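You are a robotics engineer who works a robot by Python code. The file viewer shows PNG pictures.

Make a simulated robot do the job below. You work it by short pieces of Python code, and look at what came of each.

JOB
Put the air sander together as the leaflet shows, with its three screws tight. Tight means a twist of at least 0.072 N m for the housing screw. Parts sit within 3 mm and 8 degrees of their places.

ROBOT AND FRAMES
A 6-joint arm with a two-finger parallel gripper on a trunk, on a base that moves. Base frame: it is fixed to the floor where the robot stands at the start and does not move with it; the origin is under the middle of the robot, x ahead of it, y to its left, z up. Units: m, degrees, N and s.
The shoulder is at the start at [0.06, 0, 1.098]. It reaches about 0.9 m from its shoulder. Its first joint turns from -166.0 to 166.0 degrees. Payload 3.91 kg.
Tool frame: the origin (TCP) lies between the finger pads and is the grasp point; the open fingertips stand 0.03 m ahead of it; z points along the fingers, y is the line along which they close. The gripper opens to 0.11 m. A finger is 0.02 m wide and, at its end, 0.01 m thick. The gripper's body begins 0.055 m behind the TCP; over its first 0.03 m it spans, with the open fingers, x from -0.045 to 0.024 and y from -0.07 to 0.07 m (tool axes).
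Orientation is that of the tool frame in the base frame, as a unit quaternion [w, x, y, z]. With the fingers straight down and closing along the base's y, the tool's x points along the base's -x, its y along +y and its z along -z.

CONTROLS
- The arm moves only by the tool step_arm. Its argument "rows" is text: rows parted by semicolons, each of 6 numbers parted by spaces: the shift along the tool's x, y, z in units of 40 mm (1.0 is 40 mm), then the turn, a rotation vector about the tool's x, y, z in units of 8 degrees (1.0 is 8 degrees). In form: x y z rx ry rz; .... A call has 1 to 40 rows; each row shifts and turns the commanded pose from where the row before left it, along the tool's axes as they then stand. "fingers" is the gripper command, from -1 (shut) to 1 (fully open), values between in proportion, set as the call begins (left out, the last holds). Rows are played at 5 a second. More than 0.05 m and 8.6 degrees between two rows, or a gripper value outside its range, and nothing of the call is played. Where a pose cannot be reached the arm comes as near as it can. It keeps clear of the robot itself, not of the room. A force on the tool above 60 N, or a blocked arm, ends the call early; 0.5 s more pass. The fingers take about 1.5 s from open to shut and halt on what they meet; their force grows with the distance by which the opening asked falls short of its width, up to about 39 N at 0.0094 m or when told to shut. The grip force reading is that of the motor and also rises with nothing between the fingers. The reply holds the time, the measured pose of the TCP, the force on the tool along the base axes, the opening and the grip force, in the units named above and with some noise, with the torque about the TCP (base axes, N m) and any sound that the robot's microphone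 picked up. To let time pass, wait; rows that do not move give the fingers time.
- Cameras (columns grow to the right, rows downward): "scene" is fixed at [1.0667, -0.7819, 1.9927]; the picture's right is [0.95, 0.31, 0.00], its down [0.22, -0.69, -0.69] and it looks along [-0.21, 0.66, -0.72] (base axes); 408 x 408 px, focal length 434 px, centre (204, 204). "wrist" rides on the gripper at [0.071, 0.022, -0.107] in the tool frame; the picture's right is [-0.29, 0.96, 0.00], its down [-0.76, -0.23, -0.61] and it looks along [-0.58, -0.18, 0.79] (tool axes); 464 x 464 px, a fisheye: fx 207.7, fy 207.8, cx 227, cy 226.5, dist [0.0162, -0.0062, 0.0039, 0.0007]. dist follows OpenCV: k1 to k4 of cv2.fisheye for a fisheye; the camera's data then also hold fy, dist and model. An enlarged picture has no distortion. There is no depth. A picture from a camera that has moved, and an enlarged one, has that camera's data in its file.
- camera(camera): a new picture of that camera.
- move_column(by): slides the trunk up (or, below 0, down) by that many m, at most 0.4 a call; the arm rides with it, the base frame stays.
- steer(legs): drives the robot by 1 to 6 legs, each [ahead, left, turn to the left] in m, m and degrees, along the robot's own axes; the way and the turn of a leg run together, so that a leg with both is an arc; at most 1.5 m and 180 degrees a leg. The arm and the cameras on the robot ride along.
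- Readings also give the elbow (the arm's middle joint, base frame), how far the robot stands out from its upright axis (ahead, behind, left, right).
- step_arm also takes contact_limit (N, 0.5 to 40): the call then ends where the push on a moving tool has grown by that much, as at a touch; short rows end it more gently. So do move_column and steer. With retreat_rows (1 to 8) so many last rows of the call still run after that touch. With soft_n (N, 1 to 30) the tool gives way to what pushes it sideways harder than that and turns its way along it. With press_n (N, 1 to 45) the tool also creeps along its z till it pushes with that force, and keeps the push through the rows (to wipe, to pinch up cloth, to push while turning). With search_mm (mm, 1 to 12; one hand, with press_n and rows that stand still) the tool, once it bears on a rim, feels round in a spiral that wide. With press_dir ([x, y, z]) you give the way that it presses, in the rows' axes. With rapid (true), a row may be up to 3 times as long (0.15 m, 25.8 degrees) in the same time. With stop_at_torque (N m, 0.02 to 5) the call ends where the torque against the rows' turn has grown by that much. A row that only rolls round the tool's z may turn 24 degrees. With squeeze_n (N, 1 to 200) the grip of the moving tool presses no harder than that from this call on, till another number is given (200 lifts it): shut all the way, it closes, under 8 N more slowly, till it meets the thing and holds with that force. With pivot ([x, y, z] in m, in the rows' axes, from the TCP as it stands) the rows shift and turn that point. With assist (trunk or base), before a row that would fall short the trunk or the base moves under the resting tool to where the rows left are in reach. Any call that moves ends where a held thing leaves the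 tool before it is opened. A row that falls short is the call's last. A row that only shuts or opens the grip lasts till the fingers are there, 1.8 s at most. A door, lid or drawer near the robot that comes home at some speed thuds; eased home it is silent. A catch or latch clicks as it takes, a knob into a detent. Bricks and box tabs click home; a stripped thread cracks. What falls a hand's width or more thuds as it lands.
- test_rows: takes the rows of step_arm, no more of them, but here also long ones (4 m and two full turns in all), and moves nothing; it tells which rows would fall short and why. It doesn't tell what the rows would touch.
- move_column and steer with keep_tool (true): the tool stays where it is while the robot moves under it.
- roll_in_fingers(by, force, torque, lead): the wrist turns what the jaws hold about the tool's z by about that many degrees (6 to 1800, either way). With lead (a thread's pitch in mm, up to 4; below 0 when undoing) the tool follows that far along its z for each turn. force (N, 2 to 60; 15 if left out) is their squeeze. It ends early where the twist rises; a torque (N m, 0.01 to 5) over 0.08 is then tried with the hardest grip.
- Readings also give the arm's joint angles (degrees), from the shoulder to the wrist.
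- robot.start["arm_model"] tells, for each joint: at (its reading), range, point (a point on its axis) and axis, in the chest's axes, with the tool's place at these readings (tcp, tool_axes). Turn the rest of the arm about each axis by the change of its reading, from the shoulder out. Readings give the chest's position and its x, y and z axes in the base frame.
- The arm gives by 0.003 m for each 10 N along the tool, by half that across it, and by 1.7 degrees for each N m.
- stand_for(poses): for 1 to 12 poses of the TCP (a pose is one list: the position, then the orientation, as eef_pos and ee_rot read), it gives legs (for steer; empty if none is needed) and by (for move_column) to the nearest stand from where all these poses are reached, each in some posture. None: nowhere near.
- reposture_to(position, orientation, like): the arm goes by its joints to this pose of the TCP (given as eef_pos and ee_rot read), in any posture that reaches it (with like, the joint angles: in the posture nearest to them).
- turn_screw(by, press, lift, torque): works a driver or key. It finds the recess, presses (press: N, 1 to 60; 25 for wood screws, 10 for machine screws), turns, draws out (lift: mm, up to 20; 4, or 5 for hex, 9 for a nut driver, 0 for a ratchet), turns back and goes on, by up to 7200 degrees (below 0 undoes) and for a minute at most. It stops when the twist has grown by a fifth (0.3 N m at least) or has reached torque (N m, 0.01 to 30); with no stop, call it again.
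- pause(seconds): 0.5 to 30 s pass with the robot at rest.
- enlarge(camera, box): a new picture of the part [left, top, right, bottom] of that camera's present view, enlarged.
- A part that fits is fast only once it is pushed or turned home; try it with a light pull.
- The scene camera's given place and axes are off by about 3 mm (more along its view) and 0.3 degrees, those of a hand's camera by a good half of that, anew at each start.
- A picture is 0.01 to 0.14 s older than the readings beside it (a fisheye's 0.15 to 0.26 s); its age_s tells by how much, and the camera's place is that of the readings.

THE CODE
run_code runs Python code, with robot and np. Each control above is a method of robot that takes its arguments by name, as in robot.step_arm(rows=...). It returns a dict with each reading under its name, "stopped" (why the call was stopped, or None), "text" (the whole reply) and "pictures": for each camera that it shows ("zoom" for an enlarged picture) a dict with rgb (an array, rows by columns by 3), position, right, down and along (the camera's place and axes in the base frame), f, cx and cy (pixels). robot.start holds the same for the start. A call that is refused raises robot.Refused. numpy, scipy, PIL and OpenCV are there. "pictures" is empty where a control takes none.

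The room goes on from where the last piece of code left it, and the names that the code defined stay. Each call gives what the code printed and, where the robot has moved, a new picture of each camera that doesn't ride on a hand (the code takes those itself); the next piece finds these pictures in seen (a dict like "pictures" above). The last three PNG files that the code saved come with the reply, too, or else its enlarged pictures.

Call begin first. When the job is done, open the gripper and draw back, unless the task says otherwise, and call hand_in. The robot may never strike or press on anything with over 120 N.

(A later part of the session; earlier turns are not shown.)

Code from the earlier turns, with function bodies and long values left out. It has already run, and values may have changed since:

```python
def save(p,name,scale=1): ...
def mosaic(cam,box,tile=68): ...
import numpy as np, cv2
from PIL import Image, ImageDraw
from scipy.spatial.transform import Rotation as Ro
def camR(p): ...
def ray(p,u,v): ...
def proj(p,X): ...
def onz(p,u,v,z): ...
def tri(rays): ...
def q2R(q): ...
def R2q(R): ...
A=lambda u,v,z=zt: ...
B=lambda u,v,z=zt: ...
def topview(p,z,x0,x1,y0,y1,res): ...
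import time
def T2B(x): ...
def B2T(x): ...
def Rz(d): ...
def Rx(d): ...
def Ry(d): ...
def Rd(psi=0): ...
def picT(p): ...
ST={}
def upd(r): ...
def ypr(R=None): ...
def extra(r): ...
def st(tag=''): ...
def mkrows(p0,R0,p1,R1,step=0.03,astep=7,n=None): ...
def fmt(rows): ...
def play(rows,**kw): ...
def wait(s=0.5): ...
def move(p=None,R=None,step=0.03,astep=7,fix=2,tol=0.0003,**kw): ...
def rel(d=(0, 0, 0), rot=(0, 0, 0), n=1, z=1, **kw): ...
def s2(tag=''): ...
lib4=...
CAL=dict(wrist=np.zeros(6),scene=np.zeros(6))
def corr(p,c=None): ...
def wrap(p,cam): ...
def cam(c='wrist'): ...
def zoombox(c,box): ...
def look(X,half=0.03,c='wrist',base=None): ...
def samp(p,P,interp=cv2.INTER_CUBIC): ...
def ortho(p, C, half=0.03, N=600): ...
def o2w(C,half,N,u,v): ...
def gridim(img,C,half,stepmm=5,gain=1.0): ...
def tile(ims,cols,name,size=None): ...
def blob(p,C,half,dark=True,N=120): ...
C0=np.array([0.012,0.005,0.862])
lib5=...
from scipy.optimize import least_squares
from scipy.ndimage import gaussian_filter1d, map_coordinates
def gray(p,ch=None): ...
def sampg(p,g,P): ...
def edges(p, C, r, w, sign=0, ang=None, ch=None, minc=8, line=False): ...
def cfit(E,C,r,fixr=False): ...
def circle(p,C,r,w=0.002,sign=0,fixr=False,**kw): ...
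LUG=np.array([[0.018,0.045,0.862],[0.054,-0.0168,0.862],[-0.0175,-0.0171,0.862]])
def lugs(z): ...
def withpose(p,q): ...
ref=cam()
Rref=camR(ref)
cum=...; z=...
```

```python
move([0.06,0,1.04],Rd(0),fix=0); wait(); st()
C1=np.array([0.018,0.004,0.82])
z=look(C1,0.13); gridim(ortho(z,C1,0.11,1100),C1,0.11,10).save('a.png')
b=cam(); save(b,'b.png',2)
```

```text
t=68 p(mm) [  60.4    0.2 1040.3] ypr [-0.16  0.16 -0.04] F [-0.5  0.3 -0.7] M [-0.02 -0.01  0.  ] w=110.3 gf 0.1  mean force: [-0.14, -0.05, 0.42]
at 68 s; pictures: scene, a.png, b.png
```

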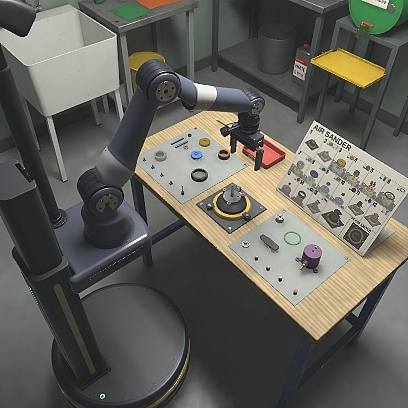

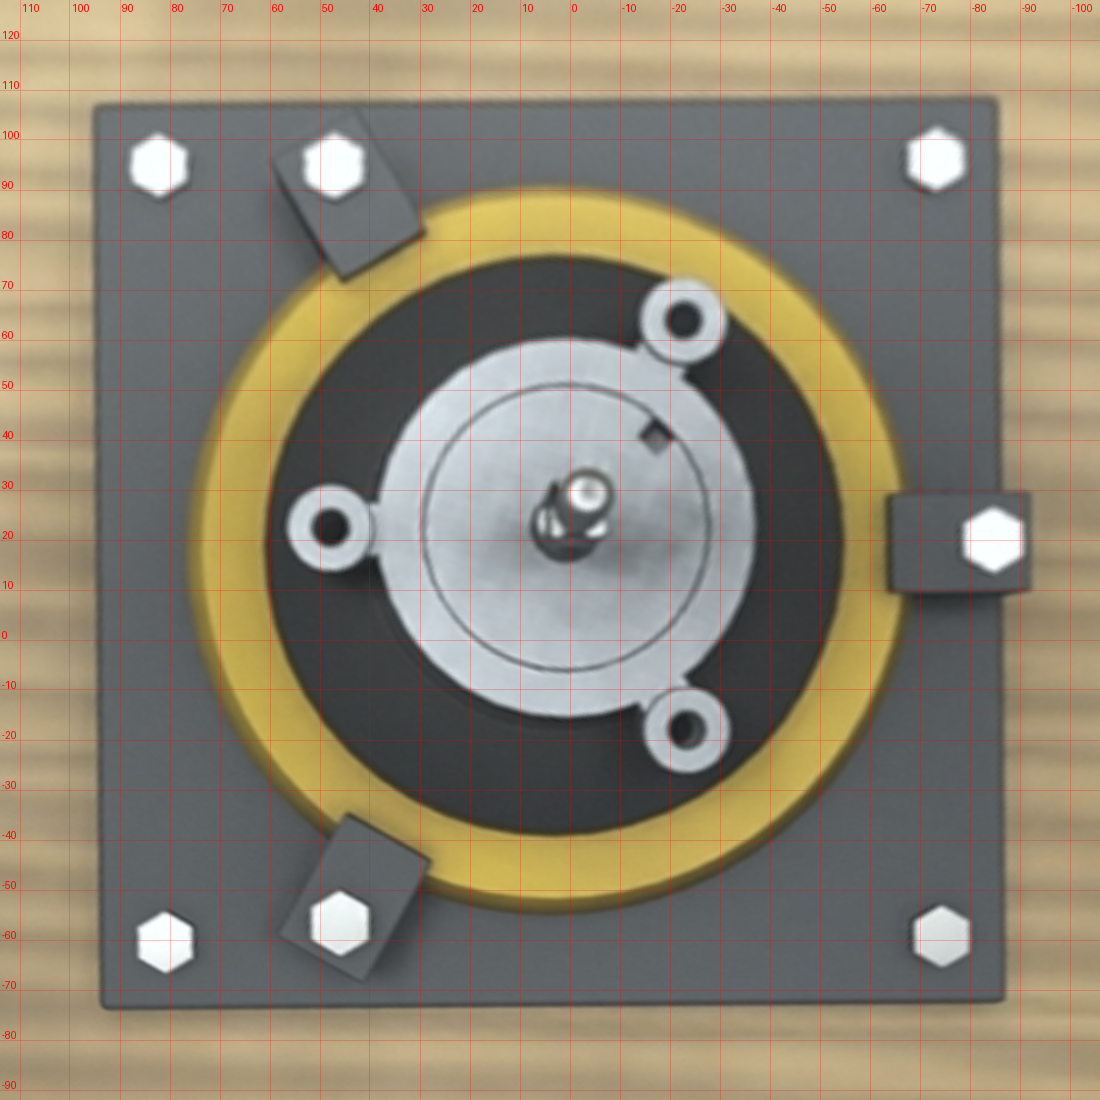

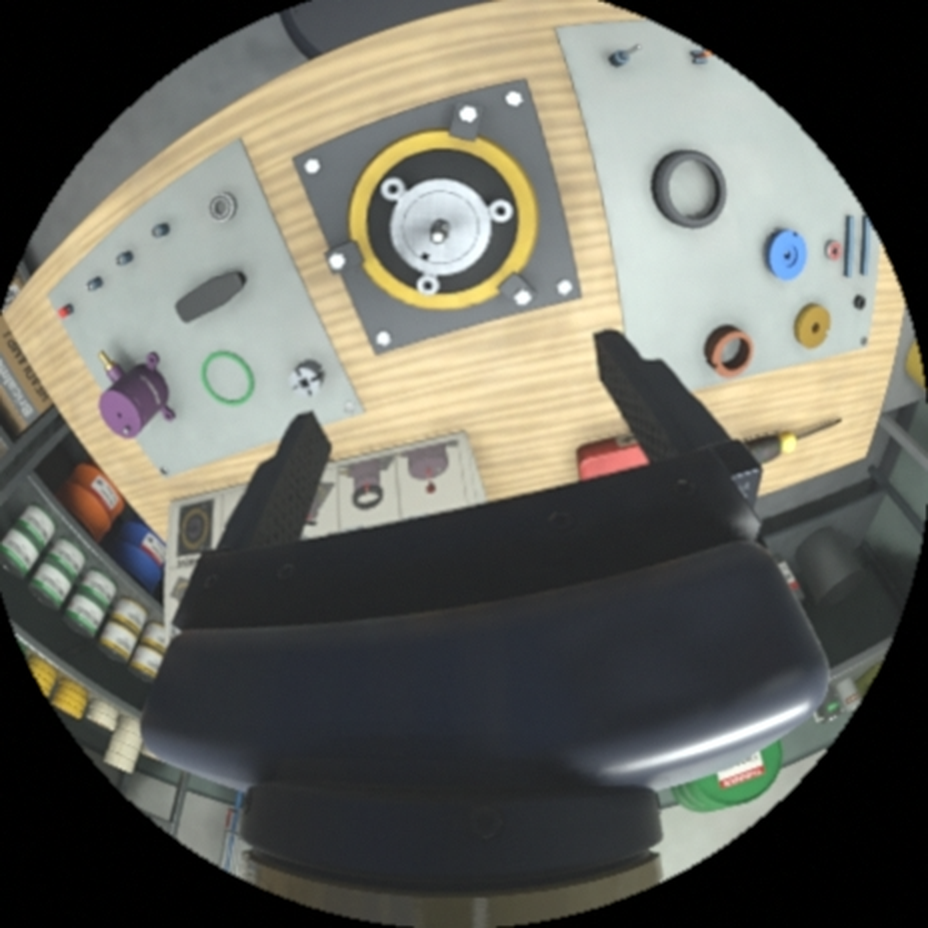

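```python
BOLT=np.array([[0.095,0.0822,0.820],[0.0962,-0.0732,0.820],[-0.0605,0.081,0.820],[-0.0592,-0.0742,0.820],[0.090,0.047,0.834],[0.018,-0.081,0.834],[-0.055,0.046,0.834]])
CF=np.array([0.018,0.004,0.862])
def grab():
    b=cam(); d=dict(base=b,z={})
    for i,X in enumerate(BOLT):
        uv=proj(b,X)
        if np.hypot(uv[0]-227,uv[1]-226.5)<205: d['z'][i]=look(X,0.018,base=b)
    for i,X in enumerate(LUG): d['z'][7+i]=look(X,0.018,base=b)
    d['ring']=look(CF,0.04,base=b)
    return d
VIEWS=[]
t0=time.time()
for psi,zz,off,tx,ty in [(0,1.04,0.04,0,0),(0,0.97,0.01,0,0),(0,1.0,0.0,18,0),(0,1.0,0.02,-18,0),(0,1.0,0.0,0,18),(0,1.0,0.02,0,-15),(60,0.97,0.02,0,0),(60,1.04,0.0,0,0),(120,1.0,0.03,0,0),(145,0.97,0.0,0,0)]:
    R=Rx(tx)@Ry(ty)@Rd(psi)
    p=CF-R[:,2]*(zz-0.862)-R[:,0]*off
    move(p,R,fix=0); wait(0.6); st(); VIEWS.append(grab()); 
print(time.time()-t0)
tile([v['base']['rgb'] for v in VIEWS],4,'a.png')
```

```text
t=69 p(mm) [  59.1    4.3 1039.1] ypr [ 0.25 -0.51 -0.02] F [ 0.2  0.  -0.4] M [-0.01  0.01  0.  ] w=110.3 gf 0.0  mean force: [0.05, 0.3, -0.41]
 t=70 p(mm) [ 28.    3.7 970.5] ypr [-0.16  0.11 -0.2 ] F [0.1 0.6 0.3] M [ 0.04 -0.01  0.01] w=110.3 gf 0.0  mean force: [-0.24, 0.08, 0.31]
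 t=73 p(mm) [ 18.5 -36.5 992.7] ypr [ 0.26  0.02 18.14] F [-0.5 -0.1 -0.5] M [-0.04 -0.   -0.05] w=110.3 gf 0.0  mean force: [0.04, 0.07, -0.12]
 t=75 p(mm) [ 37.9  45.5 995.1] ypr [ -0.16  -0.07 -17.93] F [-0.8  0.5  0.2] M [ 0.02 -0.01 -0.02] w=110.3 gf 0.0  mean force: [-0.17, -0.09, -0.02]
 t=77 p(mm) [ 60.2   4.4 991.6] ypr [ 0.13 18.09 -0.16] F [-0.4  0.1 -0.2] M [0.04 0.03 0.03] w=110.3 gf 0.1  mean force: [0.4, -0.01, -0.23]
 t=79 p(mm) [   1.3    2.4 1000.5] ypr [ -0.38 -14.98  -0.04] F [-0.6 -0.   0.3] M [0.   0.04 0.01] w=110.3 gf 0.0  mean force: [0.07, 0.19, 0.04]
 t=82 p(mm) [ 28.3  21.3 970.3] ypr [60.35  0.12  0.11] F [ 0.9 -0.1 -0.1] M [-0.01 -0.01  0.03] w=110.3 gf 0.1  mean force: [-0.12, 0.52, -0.13]
 t=84 p(mm) [  17.     4.9 1040.6] ypr [59.78  0.    0.11] F [0.3 0.7 0.6] M [ 0.02 -0.01  0.01] w=110.3 gf 0.2  mean force: [0.28, 0.21, -0.23]
 t=87 p(mm) [  2.6  31.8 997.2] ypr [119.79   0.18  -0.37] F [-0.3  0.8 -0.6] M [-0.02 -0.01  0.01] w=110.3 gf 0.0  mean force: [0.24, -0.04, 0.13]
 t=89 p(mm) [ 20.8   1.5 972.7] ypr [145.05  -0.25   0.24] F [-0.1  1.  -0.2] M [ 0.   -0.02 -0.02] w=110.3 gf 0.0  mean force: [0.11, -0.43, 0.05]
85.88547348976135
at 89 s; pictures: scene, a.png
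```

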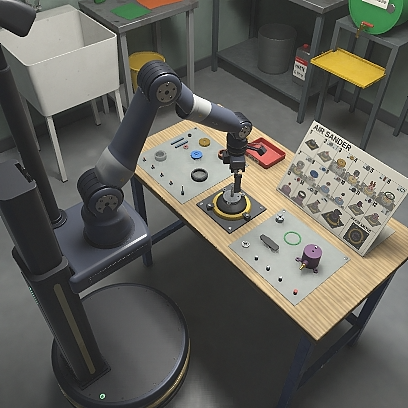

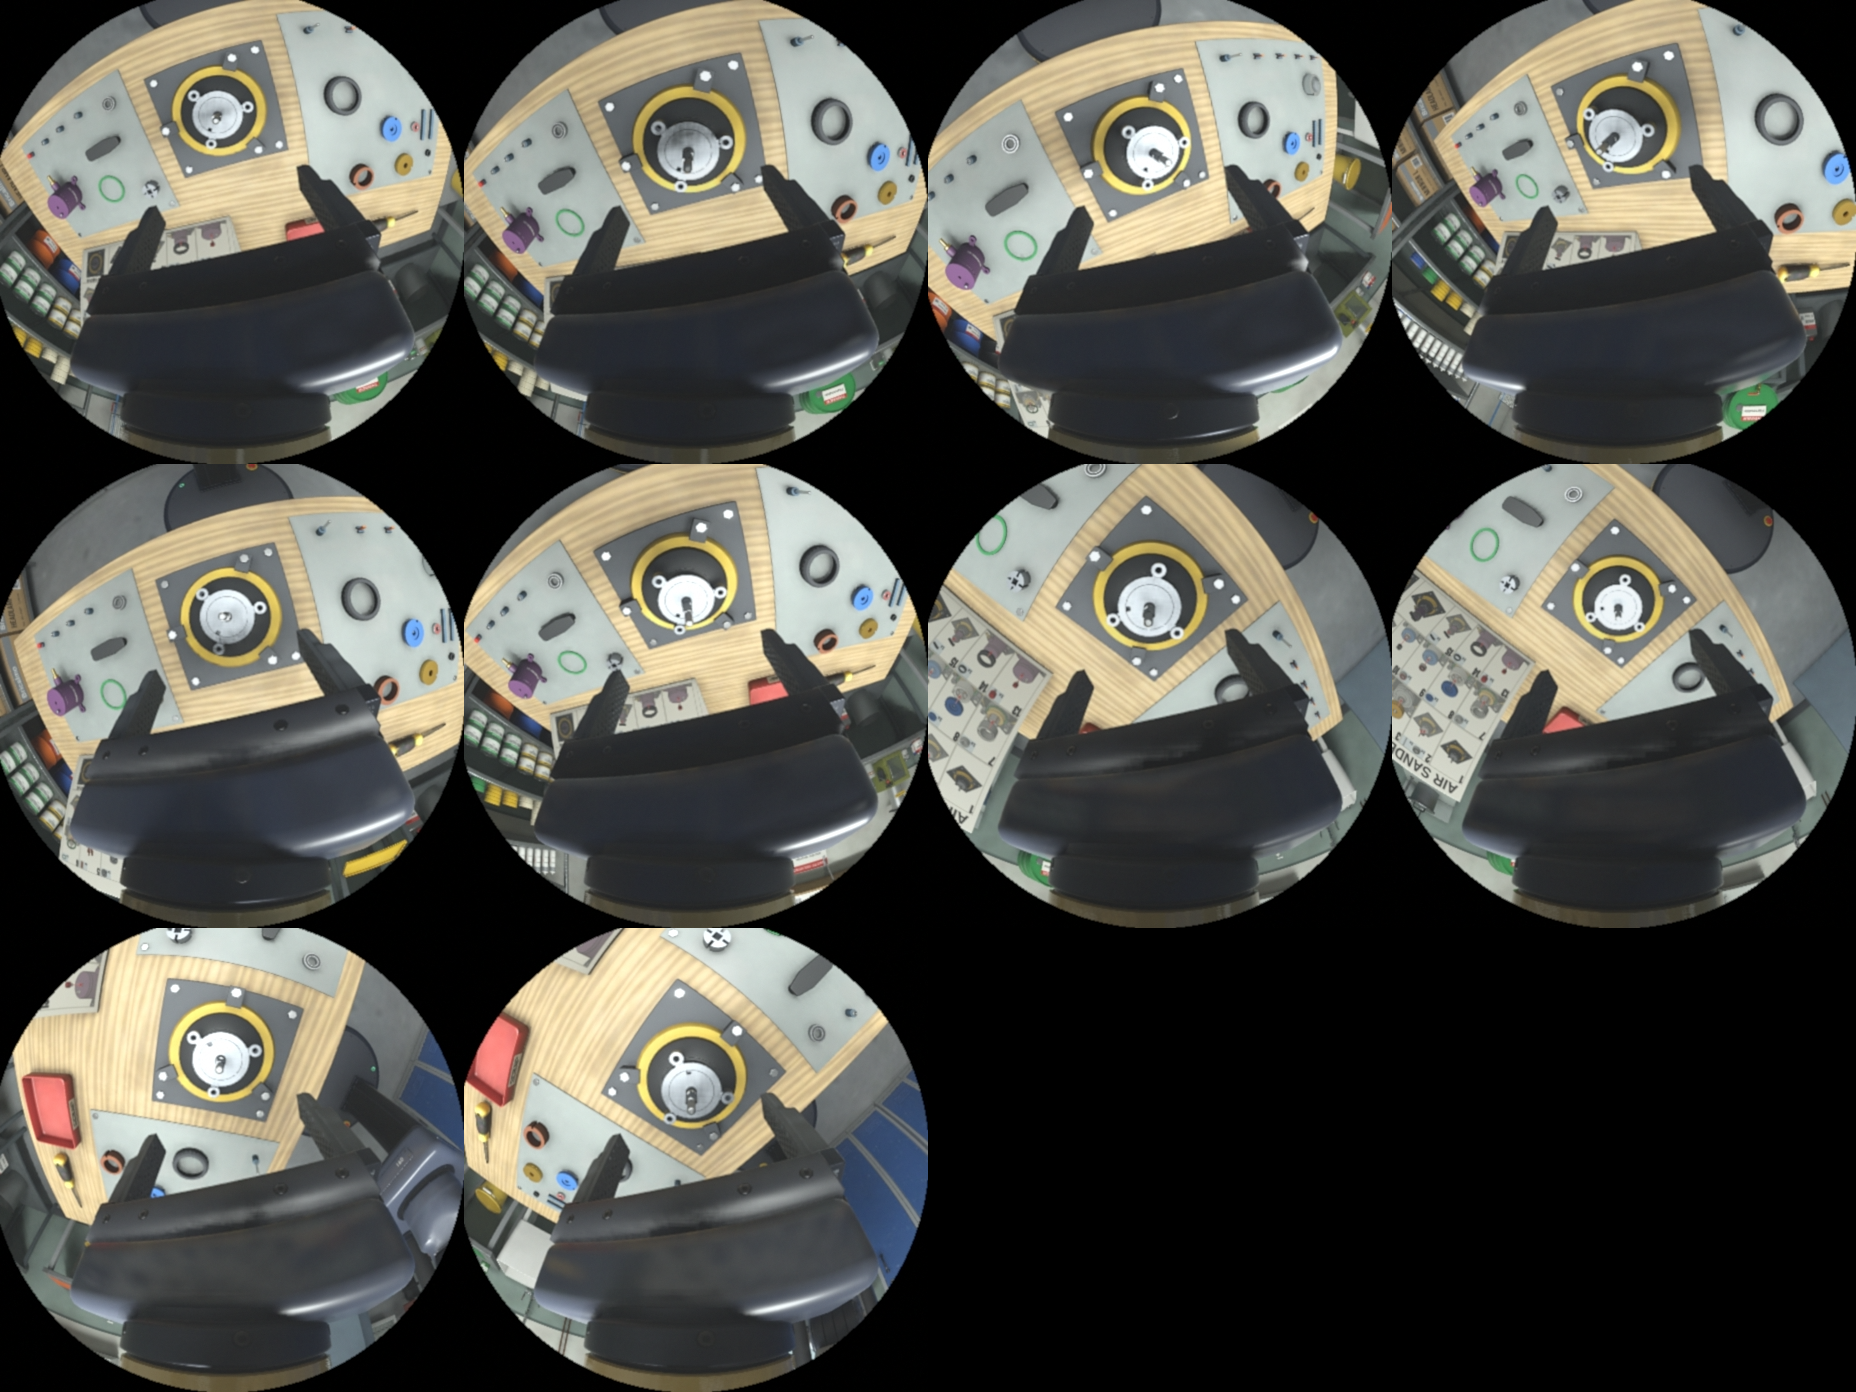

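```python
move([0.02,0,1.02],Rd(20),fix=0)
for psi,zz,off,tx,ty in [(-60,0.97,0.02,0,0),(-90,1.04,0.0,0,0),(-120,0.98,0.03,0,0),(-165,1.0,0.0,0,0),(-90,1.0,0.0,0,15),(-90,1.0,0.0,15,0),(-30,1.1,0.0,0,0)]:
    R=Rx(tx)@Ry(ty)@Rd(psi)
    p=CF-R[:,2]*(zz-0.862)-R[:,0]*off
    move(p,R,fix=0); wait(0.6); st(); VIEWS.append(grab()); 
LM=np.r_[BOLT,LUG]
ims=[]
for v in VIEWS:
    for i in range(10):
        ims.append(ortho(v['z'][i],LM[i],0.012,110) if i in v['z'] else np.zeros((110,110,3),np.uint8))
tile(ims,10,'a.png')
```

```text
t=96 p(mm) [ 28.6 -12.5 969.5] ypr [-59.4    0.08   0.35] F [-0.6 -0.6 -0.2] M [-0.01  0.    0.01] w=110.3 gf 0.1  mean force: [-0.28, 0.07, -0.52]
 t=98 p(mm) [  16.5    2.7 1040.4] ypr [-90.21  -0.11   0.03] F [-0.4 -0.1 -0.4] M [0.02 0.   0.03] w=110.3 gf 0.1  mean force: [-0.37, 0.05, -0.45]
 t=100 p(mm) [  2.7 -21.8 979.6] ypr [-120.32    0.11   -0.12] F [ 0.4 -0.6 -0.4] M [-0.01 -0.01  0.02] w=110.3 gf 0.0  mean force: [-0.22, 0.17, 0.04]
 t=103 p(mm) [ 17.1   3.9 999.3] ypr [-164.63    0.15   -0.07] F [ 0.5 -0.5  0.7] M [ 0.02 -0.01  0.02] w=110.3 gf 0.0  mean force: [0.01, 0.05, -0.01]
 t=106 p(mm) [ 55.5   3.3 995.8] ypr [-90.18  14.69   0.33] F [0.1 0.3 0.4] M [-0.01  0.04  0.02] w=110.3 gf 0.0  mean force: [-0.28, 0.29, -0.05]
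 t=108 p(mm) [ 17.5 -30.6 995.3] ypr [-90.11   0.04  14.69] F [-0.4 -0.7  0.3] M [0.01 0.03 0.04] w=110.3 gf 0.1  mean force: [0.0, 0.31, -0.03]
 t=111 p(mm) [  19.4    4.3 1100.3] ypr [-29.67   0.16  -0.  ] F [-0.3 -1.1  0.2] M [-0.01  0.03  0.02] w=110.3 gf 0.1  mean force: [0.04, 0.25, -0.12]
at 111 s; pictures: scene, a.png
```

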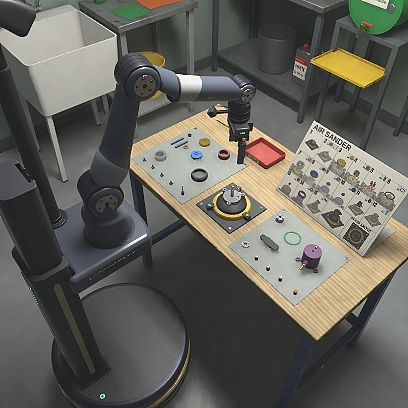

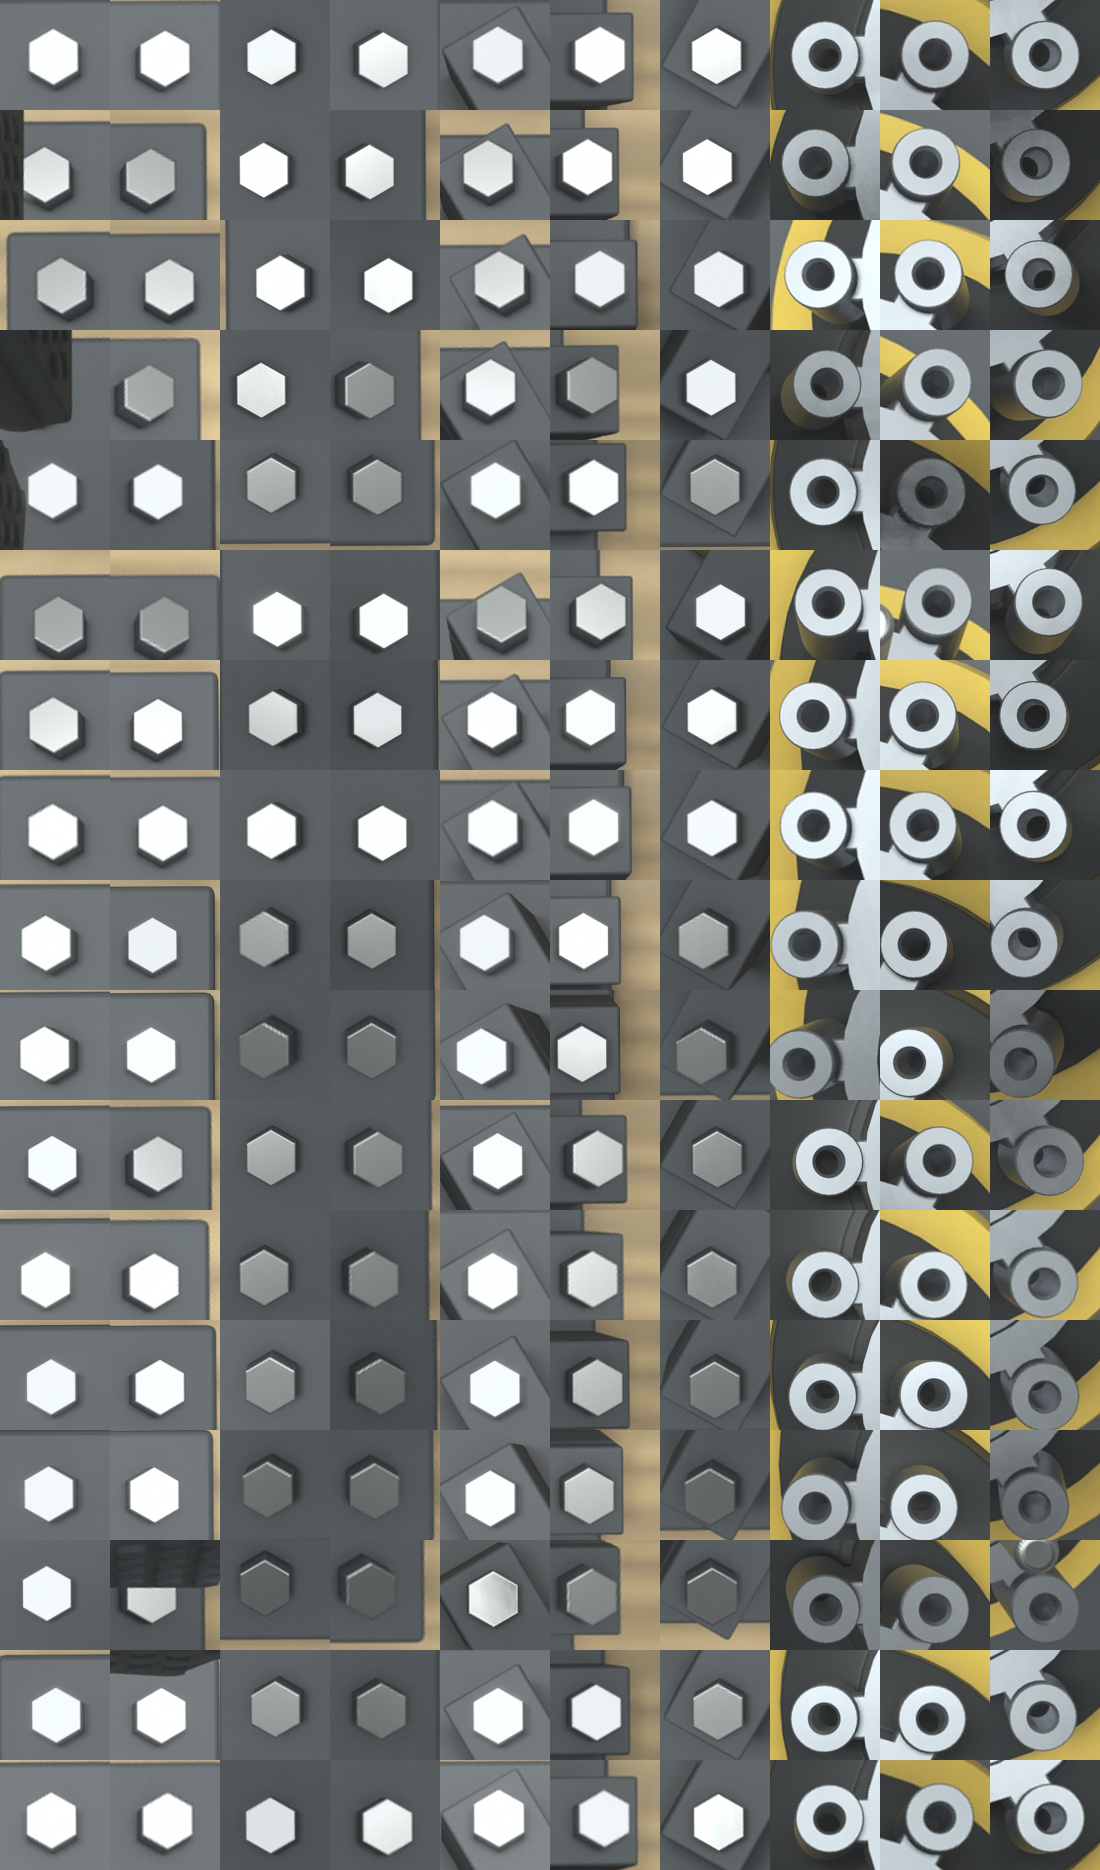

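```python
lib6=r'''
def sh_circle(r,sign,n=72,ang=None):
    th=np.radians(np.arange(n)*360/n if ang is None else np.asarray(ang,float)); N=np.stack([np.cos(th),np.sin(th)],1)
    return np.c_[N*r,N,np.full(len(th),sign)]
def sh_poly(V,sign,per=8,trim=0.15):
    V=np.asarray(V,float); out=[]; c=V.mean(0)
    for i in range(len(V)):
        a,b=V[i],V[(i+1)%len(V)]; t=(b-a)/np.linalg.norm(b-a); n=np.array([t[1],-t[0]])
        if n@((a+b)/2-c)<0: n=-n
        for s in np.linspace(trim,1-trim,per): out.append(np.r_[a+(b-a)*s,n,sign])
    return np.array(out)
def sh_hex(ap,sign,phi=0):
    th=np.radians(phi+np.arange(6)*60); return sh_poly(np.stack([np.cos(th),np.sin(th)],1)*ap/np.cos(np.pi/6),sign)
def sh_rot(S,deg):
    R=Rz(deg)[:2,:2]; return np.c_[S[:,:2]@R.T,S[:,2:4]@R.T,S[:,4]]
def sh_move(S,d): S=S.copy(); S[:,:2]+=d; return S
def match(p,C,S,search=0.003,ch=None,w=0.0005,minc=5,rot=False,grow=True):
    # S rows: x,y,nx,ny,sign (+1: brighter along the normal). Returns centre, share of inliers, growth, turn
    g=gray(p,ch); C=np.array(C,float); px=np.linalg.norm(C-p['position'])/p['f']
    gs=cv2.GaussianBlur(g,(0,0),1.0)
    if search>0:
        st_=max(px,0.00015); n=int(search/st_); o=np.arange(-n,n+1)*st_; A,L=np.meshgrid(o,o,indexing='ij')
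        Sx=S[::max(1,len(S)//80)]
        def val(k):
            P=np.stack([C[0]+A[...,None]+Sx[:,0]+k*Sx[:,2],C[1]+L[...,None]+Sx[:,1]+k*Sx[:,3],np.full(A.shape+(len(Sx),),C[2])],-1)
            return sampg(p,gs,P)
        h=max(1.5*px,0.0002); d=np.nan_to_num(val(h)-val(-h)); d=np.where(Sx[:,4]==0,np.abs(d),d*Sx[:,4])
        sc=np.tanh(d/20).mean(-1); i,j=np.unravel_index(np.argmax(sc),sc.shape); C[:2]+=[o[i],o[j]]
    gr=0; tot=0
    for it in range(2):
        ww=max(w,3*px); rs=np.linspace(-ww,ww,41); dr=rs[1]-rs[0]; sg=max(0.9*px/dr,1)
        P=np.stack([C[0]+S[:,0,None]+S[:,2,None]*(rs+gr),C[1]+S[:,1,None]+S[:,3,None]*(rs+gr),np.full((len(S),41),C[2])],-1)
        v=sampg(p,g,P); d=gaussian_filter1d(v,sg,axis=1,order=1,mode='nearest')*sg*4
        d=np.where(S[:,4,None]==0,np.abs(d),d*S[:,4,None]); ok=~np.isnan(d).any(1); d=np.nan_to_num(d)
        k=np.argmax(d,1); ii=np.arange(len(S)); ok&=(k>1)&(k<39)&(d[ii,k]>minc); k=np.clip(k,1,39)
        off=rs[k]+dr*(d[ii,k-1]-d[ii,k+1])/(2*(d[ii,k-1]-2*d[ii,k]+d[ii,k+1])-1e-12)
        if ok.sum()<6: return None
        A=np.c_[S[:,2],S[:,3],np.ones(len(S))*grow,(S[:,0]*S[:,3]-S[:,1]*S[:,2])*rot][ok]; y=off[ok]; W=np.ones(len(y))
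        for _ in range(8):
            x=np.linalg.lstsq(A*W[:,None],y*W,rcond=None)[0]; e=y-A@x; W=1/np.sqrt(1+(e/max(0.5*px,0.00006))**2)
        C[:2]+=x[:2]; gr+=x[2]
        if rot: S=sh_rot(S,np.degrees(x[3])); tot+=np.degrees(x[3])
    return C,float((np.abs(e)<max(px,0.00012)).sum()/len(S)),gr,tot
'''
exec(lib6)
SHB=sh_hex(0.0052,-1); SHL=np.r_[sh_circle(0.0035,+1),sh_circle(0.0072,-1)]
SHL[:72,2:4]*=-1; SHL[:72,4]=-1
def detect(v,LM):
    out={}
    for i,z in v['z'].items():
        z=corr(z); m=match(z,LM[i],SHB if i<7 else SHL,0.004)
        if m and m[1]>0.7: out[i]=(z,proj(z,m[0]),m)
    return out
def bundle(DET,LM,c0):
    n=len(DET); nl=len(LM)
    def res(x):
        c=x[:6]*1e-3; L=x[6:6+3*nl].reshape(-1,3)*1e-3; D=x[6+3*nl:].reshape(-1,6)*1e-3; out=[x[:3]/3,x[3:6]/5]
        for k,d in enumerate(DET):
            out.append(D[k,:3]/0.0006); out.append(D[k,3:]/0.0012)
            for i,(z,uv,m) in d.items():
                q=corr(z,c+D[k]); out.append((proj(q,L[i])-uv)/z['f']/0.0003)
        return np.concatenate(out)
    s=least_squares(res,np.r_[c0*1e3,LM.ravel()*1e3,np.zeros(6*n)],loss='soft_l1',max_nfev=15)
    cov=np.linalg.inv(s.jac.T@s.jac)
    return s.x[:6]*1e-3,s.x[6:6+3*nl].reshape(-1,3)*1e-3,s.x[6+3*nl:].reshape(-1,6)*1e-3,s.fun,np.sqrt(np.diag(cov))
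t0=time.time()
for it in range(2):
    DET=[detect(v,LM) for v in VIEWS]; print([len(d) for d in DET])
    c,LM,D,f,sd=bundle(DET,LM,CAL['wrist']); CAL['wrist']=c
    print(c*1000,sd[:9]); print(np.round(LM*1000,2)); print('rms',np.sqrt((f**2).mean()),time.time()-t0)
print(np.round(D*1000,2))
print([round(np.median([d[i][2][2] for d in DET if i in d])*1000,3) for i in range(10)])
```

```text
[10, 10, 10, 9, 10, 10, 10, 10, 10, 6, 10, 10, 10, 10, 9, 10, 10]
[ 0.4356 -1.5773  0.2161 -1.7266 -0.1098 -0.0653] [0.3002 0.9955 1.6637 0.7617 1.5448 2.0655 0.611  0.6598 1.6972]
[[ 94.46  83.43 816.92]
 [ 95.42 -72.69 817.06]
 [-61.78  82.56 816.21]
 [-60.79 -73.85 816.18]
 [ 88.79  46.96 833.89]
 [ 17.37 -78.57 833.74]
 [-55.55  46.1  833.69]
 [ 16.66  45.14 866.89]
 [ 52.02 -15.18 866.27]
 [-17.94 -15.54 866.72]]
rms 2.1455768641870736 32.123855113983154
[10, 10, 10, 9, 10, 10, 10, 10, 10, 10, 10, 10, 10, 9, 8, 10, 10]
[ 0.4346 -1.5948  0.2131 -1.0334 -0.0522  0.0305] [0.2464 0.9772 1.6841 0.5493 1.2697 1.6638 0.5948 0.6157 1.6864]
[[ 94.29  83.97 815.73]
 [ 95.26 -72.6  815.74]
 [-62.33  83.1  815.36]
 [-61.45 -73.63 815.35]
 [ 88.34  47.31 834.05]
 [ 16.97 -78.12 833.91]
 [-55.91  46.46 833.85]
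 [ 16.2   45.49 867.28]
 [ 51.42 -14.68 867.3 ]
 [-18.29 -15.12 867.31]]
rms 1.1017056818938031 65.62047410011292
[[ 0.24 -0.85  0.61  0.2   0.35 -0.26]
 [-1.53  0.77  0.16 -0.3  -0.34 -0.35]
 [ 0.67  0.13  0.77  0.06  0.41 -0.08]
 [-0.74  0.08  0.62 -0.05 -0.52  0.15]
 [-0.65 -1.06 -1.12  0.54 -0.2  -0.11]
 [ 1.27  0.8   0.26 -0.35  0.4   0.24]
 [-0.24  0.91 -0.57  0.   -0.17 -0.04]
 [-0.06  0.19  0.95 -0.24  0.07 -0.16]
 [-0.22 -0.37 -0.96  0.34  0.13 -0.31]
 [ 0.2  -0.95 -0.83  0.39 -0.06  0.25]
 [-0.37  0.23 -0.36  0.04 -0.07  0.14]
 [ 1.43  0.31  0.31 -0.19  0.42  0.2 ]
 [ 0.25 -0.85  0.28  0.28 -0.15  0.26]
 [ 0.17 -0.02 -0.67  0.08  0.01  0.11]
 [-0.95  1.12  0.32 -0.4  -0.19 -0.34]
 [-0.05  0.32 -0.89  0.16 -0.19  0.16]
 [ 0.58 -0.82  1.02  0.12  0.14  0.25]]
[np.float64(0.084), np.float64(0.088), np.float64(0.087), np.float64(0.106), np.float64(0.107), np.float64(0.114), np.float64(0.104), np.float64(-0.073), np.float64(-0.068), np.float64(-0.069)]
at 111 s; pictures: none, as the robot has not moved
```

```python
def bundle(DET,LM,c0,sp=0.0006,sr=0.0012):
    n=len(DET); nl=len(LM)
    P0=np.array([next(iter(d.values()))[0]['raw']['position'] for d in DET]); R0=np.array([camR(next(iter(d.values()))[0]['raw']) for d in DET])
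    K=[];I=[];B=[]
    for k,d in enumerate(DET):
        for i,(z,uv,m) in d.items():
            b=np.array([(uv[0]-z['cx'])/z['f'],(uv[1]-z['cy'])/z['f'],1]); K.append(k); I.append(i); B.append(b/np.linalg.norm(b))
    K=np.array(K);I=np.array(I);B=np.array(B)
    def res(x):
        c=x[:6]*1e-3; L=x[6:6+3*nl].reshape(-1,3)*1e-3; D=x[6+3*nl:].reshape(-1,6)*1e-3
        T=c+D; P=P0+np.einsum('kij,kj->ki',R0,T[:,:3]); R=R0@Ro.from_rotvec(T[:,3:]).as_matrix()
        v=np.einsum('kji,kj->ki',R[K],L[I]-P[K]); v/=np.linalg.norm(v,axis=1)[:,None]
        return np.r_[x[:3]/3,x[3:6]/5,(D[:,:3]/sp).ravel(),(D[:,3:]/sr).ravel(),((v-B)/0.0002).ravel()]
    x=np.r_[c0*1e3,LM.ravel()*1e3,np.zeros(6*n)]; npr=6+6*n
    for it in range(8):
        f=res(x); J=np.stack([(res(x+np.eye(len(x))[j]*1e-3)-f)/1e-3 for j in range(len(x))],1)
        W=np.ones(len(f)); 
        if it>1: W[npr:]=1/np.sqrt(1+(f[npr:]/2)**2)
        x=x-np.linalg.lstsq(J*W[:,None],f*W,rcond=None)[0]
    cov=np.linalg.inv((J*W[:,None]).T@(J*W[:,None]))
    return x[:6]*1e-3,x[6:6+3*nl].reshape(-1,3)*1e-3,x[6+3*nl:].reshape(-1,6)*1e-3,res(x)[npr:],np.sqrt(np.diag(cov))
for it in range(2):
    if it: DET=[detect(v,LM) for v in VIEWS]; print([len(d) for d in DET])
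    c,LM,D,f,sd=bundle(DET,LM,CAL['wrist']); CAL['wrist']=c
    print(c*1000,sd[:9]); print(np.round(LM*1000,2)); print('rms',np.sqrt((f**2).mean()))
print(np.round(D*1000,2)); print(D.std(0)*1000)
```

```text
[ 0.6454 -1.3592 -1.4925  1.51   -1.0498  1.7971] [0.1945 0.6144 1.0808 0.39   1.0454 1.3539 0.378  0.3895 0.9566]
[[ 95.88  86.05 810.09]
 [ 96.52 -74.27 810.09]
 [-64.41  85.42 810.06]
 [-63.78 -74.91 810.08]
 [ 89.64  48.46 829.11]
 [ 16.4  -79.6  829.15]
 [-57.86  47.88 829.11]
 [ 15.87  46.67 863.49]
 [ 51.7  -14.83 863.49]
 [-19.47 -15.12 863.54]]
rms 0.16106220352364262
[10, 10, 10, 9, 10, 10, 10, 10, 10, 10, 10, 10, 10, 10, 9, 10, 10]
[ 0.6654 -1.3237 -1.5435  1.5027 -1.1929  1.9409] [0.1944 0.6143 1.0807 0.3895 1.0445 1.3517 0.378  0.3893 0.956 ]
[[ 95.89  86.03 810.16]
 [ 96.51 -74.28 810.16]
 [-64.39  85.44 810.13]
 [-63.8  -74.89 810.13]
 [ 89.65  48.44 829.17]
 [ 16.38 -79.6  829.2 ]
 [-57.85  47.89 829.17]
 [ 15.87  46.67 863.51]
 [ 51.69 -14.84 863.53]
 [-19.48 -15.11 863.52]]
rms 0.15917355502054042
[[ 0.3  -0.1   0.41  0.45  1.26 -0.65]
 [-1.18 -0.13  0.4  -0.76 -0.92 -1.16]
 [-0.37  0.12  0.69  0.62  0.12 -0.22]
 [ 0.59 -0.16  0.14  0.22 -1.07  0.69]
 [-0.36 -0.64 -0.77  0.2   0.51 -0.1 ]
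 [ 0.94  0.   -0.6  -0.32  0.8   0.74]
 [ 0.33  0.72  0.23  0.52 -0.49 -0.06]
 [ 0.3   0.48  0.12 -0.9   0.29 -0.29]
 [ 0.03  0.32 -0.24  0.49  0.37 -0.54]
 [ 0.14 -0.98 -0.18  0.91 -0.09  1.17]
 [-0.87 -0.34  0.16  0.1   0.5   0.55]
 [ 0.92  0.46 -0.67 -0.97  0.18 -0.21]
 [-0.05 -0.74  1.03  0.25 -0.97  0.24]
 [-0.2   0.06 -0.72 -0.61 -0.32  0.25]
 [-0.5   0.7  -0.32 -0.45  0.3  -1.3 ]
 [-0.08  0.91 -0.51  0.26 -1.1   0.05]
 [ 0.08 -0.73  0.79  0.08  0.57  0.93]]
[0.5475 0.5431 0.5399 0.5516 0.6825 0.6692]
at 111 s; pictures: none, as the robot has not moved
```

```python
mp=np.array([v['base']['tR'].T@(v['base']['raw']['position']-v['base']['tcp']) for v in VIEWS]); print(mp.mean(0)*1000,mp.std(0)*1000)
mr=Ro.from_matrix([v['base']['tR'].T@camR(v['base']['raw']) for v in VIEWS]); MR0=mr.mean().as_matrix(); print(MR0,np.degrees((mr*mr.mean().inv()).as_rotvec()).std(0))
MP0=mp.mean(0)
MR=MR0@Ro.from_rotvec(CAL['wrist'][3:]).as_matrix(); MP=MP0+MR0@CAL['wrist'][:3]; print('cam in tool',MP*1000)
lib7=r'''
def toolpose(p):
    R=camR(p)@MR.T; return p['position']-R@MP,R
def pnp(obs,c0,sp=0.0006,sr=0.0008,so=0.0001):
    # obs: (picture, uv, X); returns the correction for these pictures
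    z0=obs[0][0]; P0=z0['raw']['position']; R0=camR(z0['raw'])
    B=np.array([[(uv[0]-z['cx'])/z['f'],(uv[1]-z['cy'])/z['f'],1] for z,uv,X in obs]); B/=np.linalg.norm(B,axis=1)[:,None]; X=np.array([o[2] for o in obs])
    def res(x):
        c=c0+x*1e-3; v=(X-P0-R0@c[:3])@(R0@Ro.from_rotvec(c[3:]).as_matrix()); v/=np.linalg.norm(v,axis=1)[:,None]
        return np.r_[x[:3]*1e-3/sp,x[3:]*1e-3/sr,((v-B)/so).ravel()]
    x=np.zeros(6)
    for it in range(8):
        f=res(x); J=np.stack([(res(x+np.eye(6)[j]*1e-3)-f)/1e-3 for j in range(6)],1); W=np.ones(len(f))
        if it>1: W[6:]=1/np.sqrt(1+(f[6:]/2)**2)
        x=x-np.linalg.lstsq(J*W[:,None],f*W,rcond=None)[0]
    return c0+x*1e-3,np.linalg.norm(res(x)[6:].reshape(-1,3),axis=1)*so*1000
def fingerhit(b,X):
    # is the line of sight to X blocked by the hand (rough)?
    p,R=toolpose(b); o=MP; d=R.T@(X-p)-o
    for zz in np.arange(-0.07,0.031,0.005):
        if d[2]<=0: return True
        q=o+d*(zz-o[2])/d[2]
        if zz<-0.05 and q[0]<0.028 and abs(q[1])<0.08: return True
        if abs(q[0])<0.014 and b['w']/2-0.003<abs(q[1])<b['w']/2+0.018: return True
    return False
def locate(ids=range(7),b=None,verbose=True,nmax=7):
    b=cam() if b is None else b; obs=[]; used=[]
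    for i in ids:
        uv=proj(b,LM[i])
        if np.hypot(uv[0]-227,uv[1]-226.5)>200 or fingerhit(b,LM[i]) or len(obs)>=nmax: continue
        z=look(LM[i],0.018,base=b); m=match(z,LM[i],SHL if 7<=i<10 else SHB,0.003)
        if m and m[1]>0.7: obs.append((z,proj(z,m[0]),LM[i])); used.append(i)
    if len(obs)<1:
        print('no landmarks'); return CAL['wrist'],b
    c,e=pnp(obs,CAL['wrist']); b=corr(b,c); p,R=toolpose(b)
    if verbose: print('locate',used,'res mrad',np.round(e,2),'tcp',np.round(p*1000,2),'ypr',np.round(ypr(R),2))
    return c,b
'''
exec(lib7)
c,b=locate(); st()
obs=[]; sb=cam('scene')
z=look(CF,0.12,'scene',sb)
ims=[]
for i in range(10):
    z=look(LM[i],0.06,'scene',sb); ims.append(ortho(z,LM[i],0.03,200))
tile(ims,5,'a.png')
```

```text
[  71.7982   21.8085 -106.7044] [1.315  0.8491 0.8956]
[[-0.2906 -0.7598 -0.5816]
 [ 0.9568 -0.2308 -0.1767]
 [ 0.     -0.6078  0.7941]] [0.0812 0.0709 0.0841]
cam in tool [  73.5082   23.0233 -107.1254]
locate [0, 1, 2, 3, 4, 5, 6] res mrad [0.05 0.01 0.05 0.07 0.01 0.04 0.  ] tcp [  18.45    4.18 1100.84] ypr [-29.69   0.28   0.02]
 t=111 p(mm) [  19.4    4.3 1100.3] ypr [-29.67   0.16  -0.  ] F [-0.3 -1.1  0.2] M [-0.01  0.03  0.02] w=110.3 gf 0.1  mean force: [0.04, 0.25, -0.12]
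at 111 s; pictures: a.png
```

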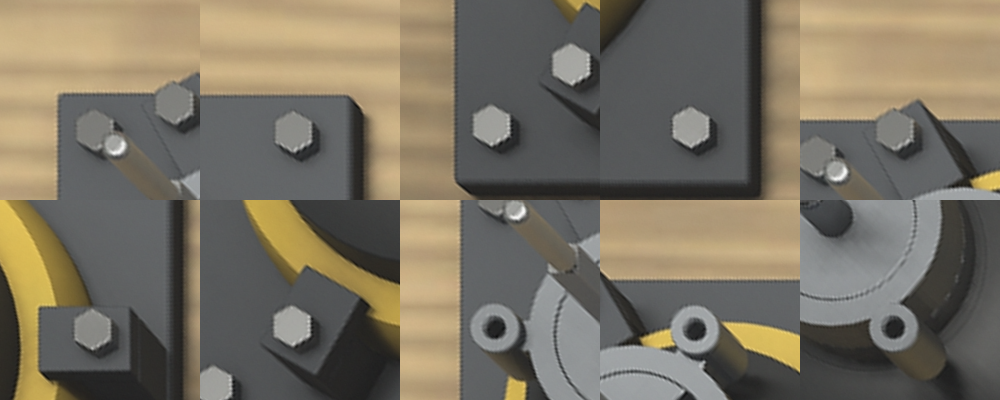

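```python
obs=[]
for i in range(1,10):
    z=look(LM[i],0.06,'scene',sb); m=match(z,LM[i]+[-0.0085,0.001,0],SHB if i<7 else SHL,0.003); print(i,np.round((m[0]-LM[i])*1000,2),round(m[1],2))
    obs.append((z,proj(z,m[0]),LM[i]))
c,e=pnp(obs,np.zeros(6),0.003,0.005,0.0001); print(c*1000,e); CAL['scene']=c
sb=cam('scene')
L0=onz(sb,272+48/12,118+865/12,0.801); L1=onz(sb,272+1115/12,118+1650/12,0.801); print(L0,L1)
move([0.08,-0.2,1.06],Ry(-40)@Rd(0),fix=0); wait(); st()
b=cam(); save(b,'a.png',2)
```

```text
1 [-9.64  1.88  0.  ] 1.0
2 [-7.68  2.47  0.  ] 1.0
3 [-8.19  2.7   0.  ] 1.0
4 [-9.2   1.39  0.  ] 0.9
5 [-8.91  2.2   0.  ] 1.0
6 [-7.78  2.33  0.  ] 1.0
7 [-8.3   1.62  0.  ] 0.94
8 [-8.87  1.58  0.  ] 0.92
9 [-8.2   2.01  0.  ] 0.84
[ 0.3972  0.6376 -3.7425  1.7528  4.3398 -5.7745] [0.0149 0.0254 0.0236 0.0506 0.0354 0.0165 0.0295 0.0124 0.0042]
[ 0.2151 -0.0379  0.801 ] [ 0.2172 -0.4561  0.801 ]
 t=114 p(mm) [  78.2 -199.5 1060.5] ypr [ -0.01 -40.33   0.19] F [-0.1 -0.3  0.4] M [-0.03 -0.01  0.  ] w=110.3 gf 0.0  mean force: [0.01, -0.36, 0.09]
at 114 s; pictures: scene, a.png
```

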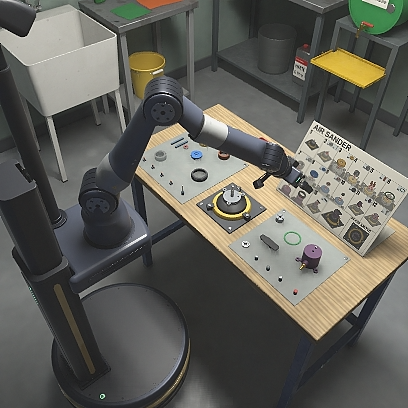

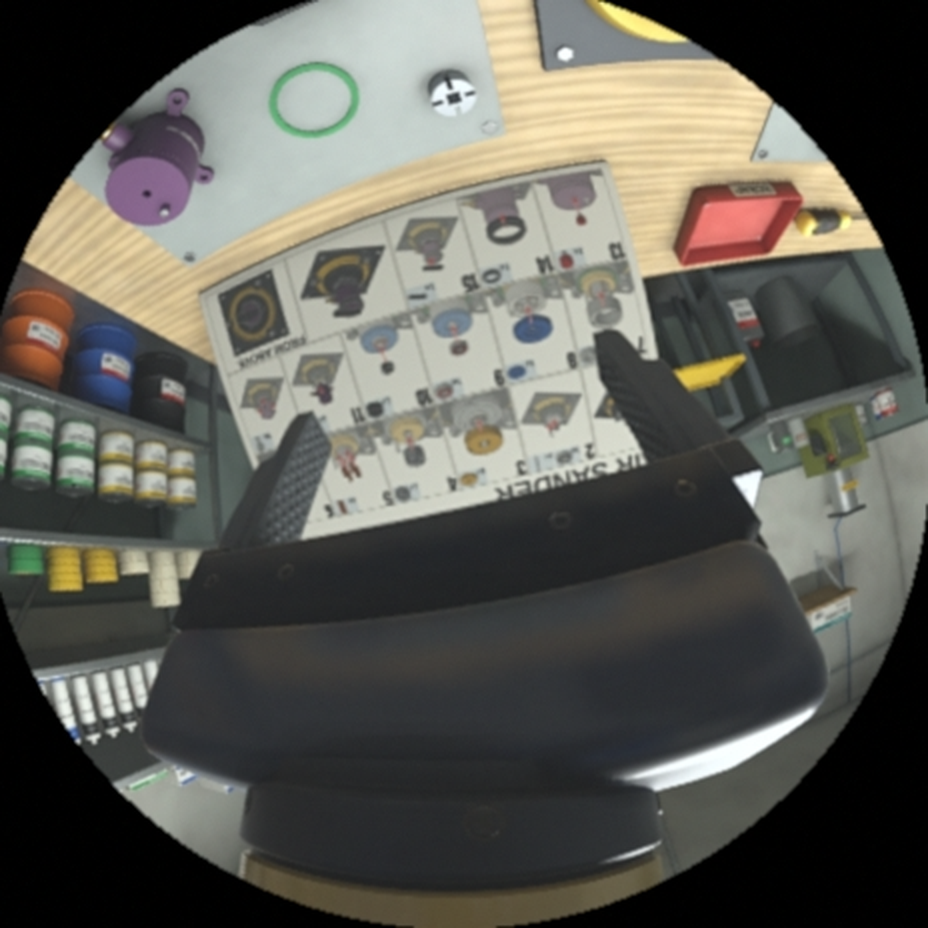

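```python
def panel(u,v,h=22):
    z=zoombox('wrist',[u/2-h,v/2-h,u/2+h,v/2+h]); return Image.fromarray(z['rgb']).rotate(180-13,Image.BICUBIC).resize((620,620),Image.LANCZOS)
tile([panel(553,425),panel(478,432),panel(408,445),panel(345,455),panel(602,300),panel(528,320)],3,'a.png')
tile([panel(453,335),panel(382,350),panel(318,378),panel(262,398,18),panel(575,205),panel(502,222)],3,'b.png')
tile([panel(428,248,20).resize((900,900)),panel(343,282,24).resize((900,900)),panel(255,312,25).resize((900,900)),panel(555,460,16).resize((900,900))],2,'c.png')
```

```text
at 114 s; pictures: a.png, b.png, c.png
```

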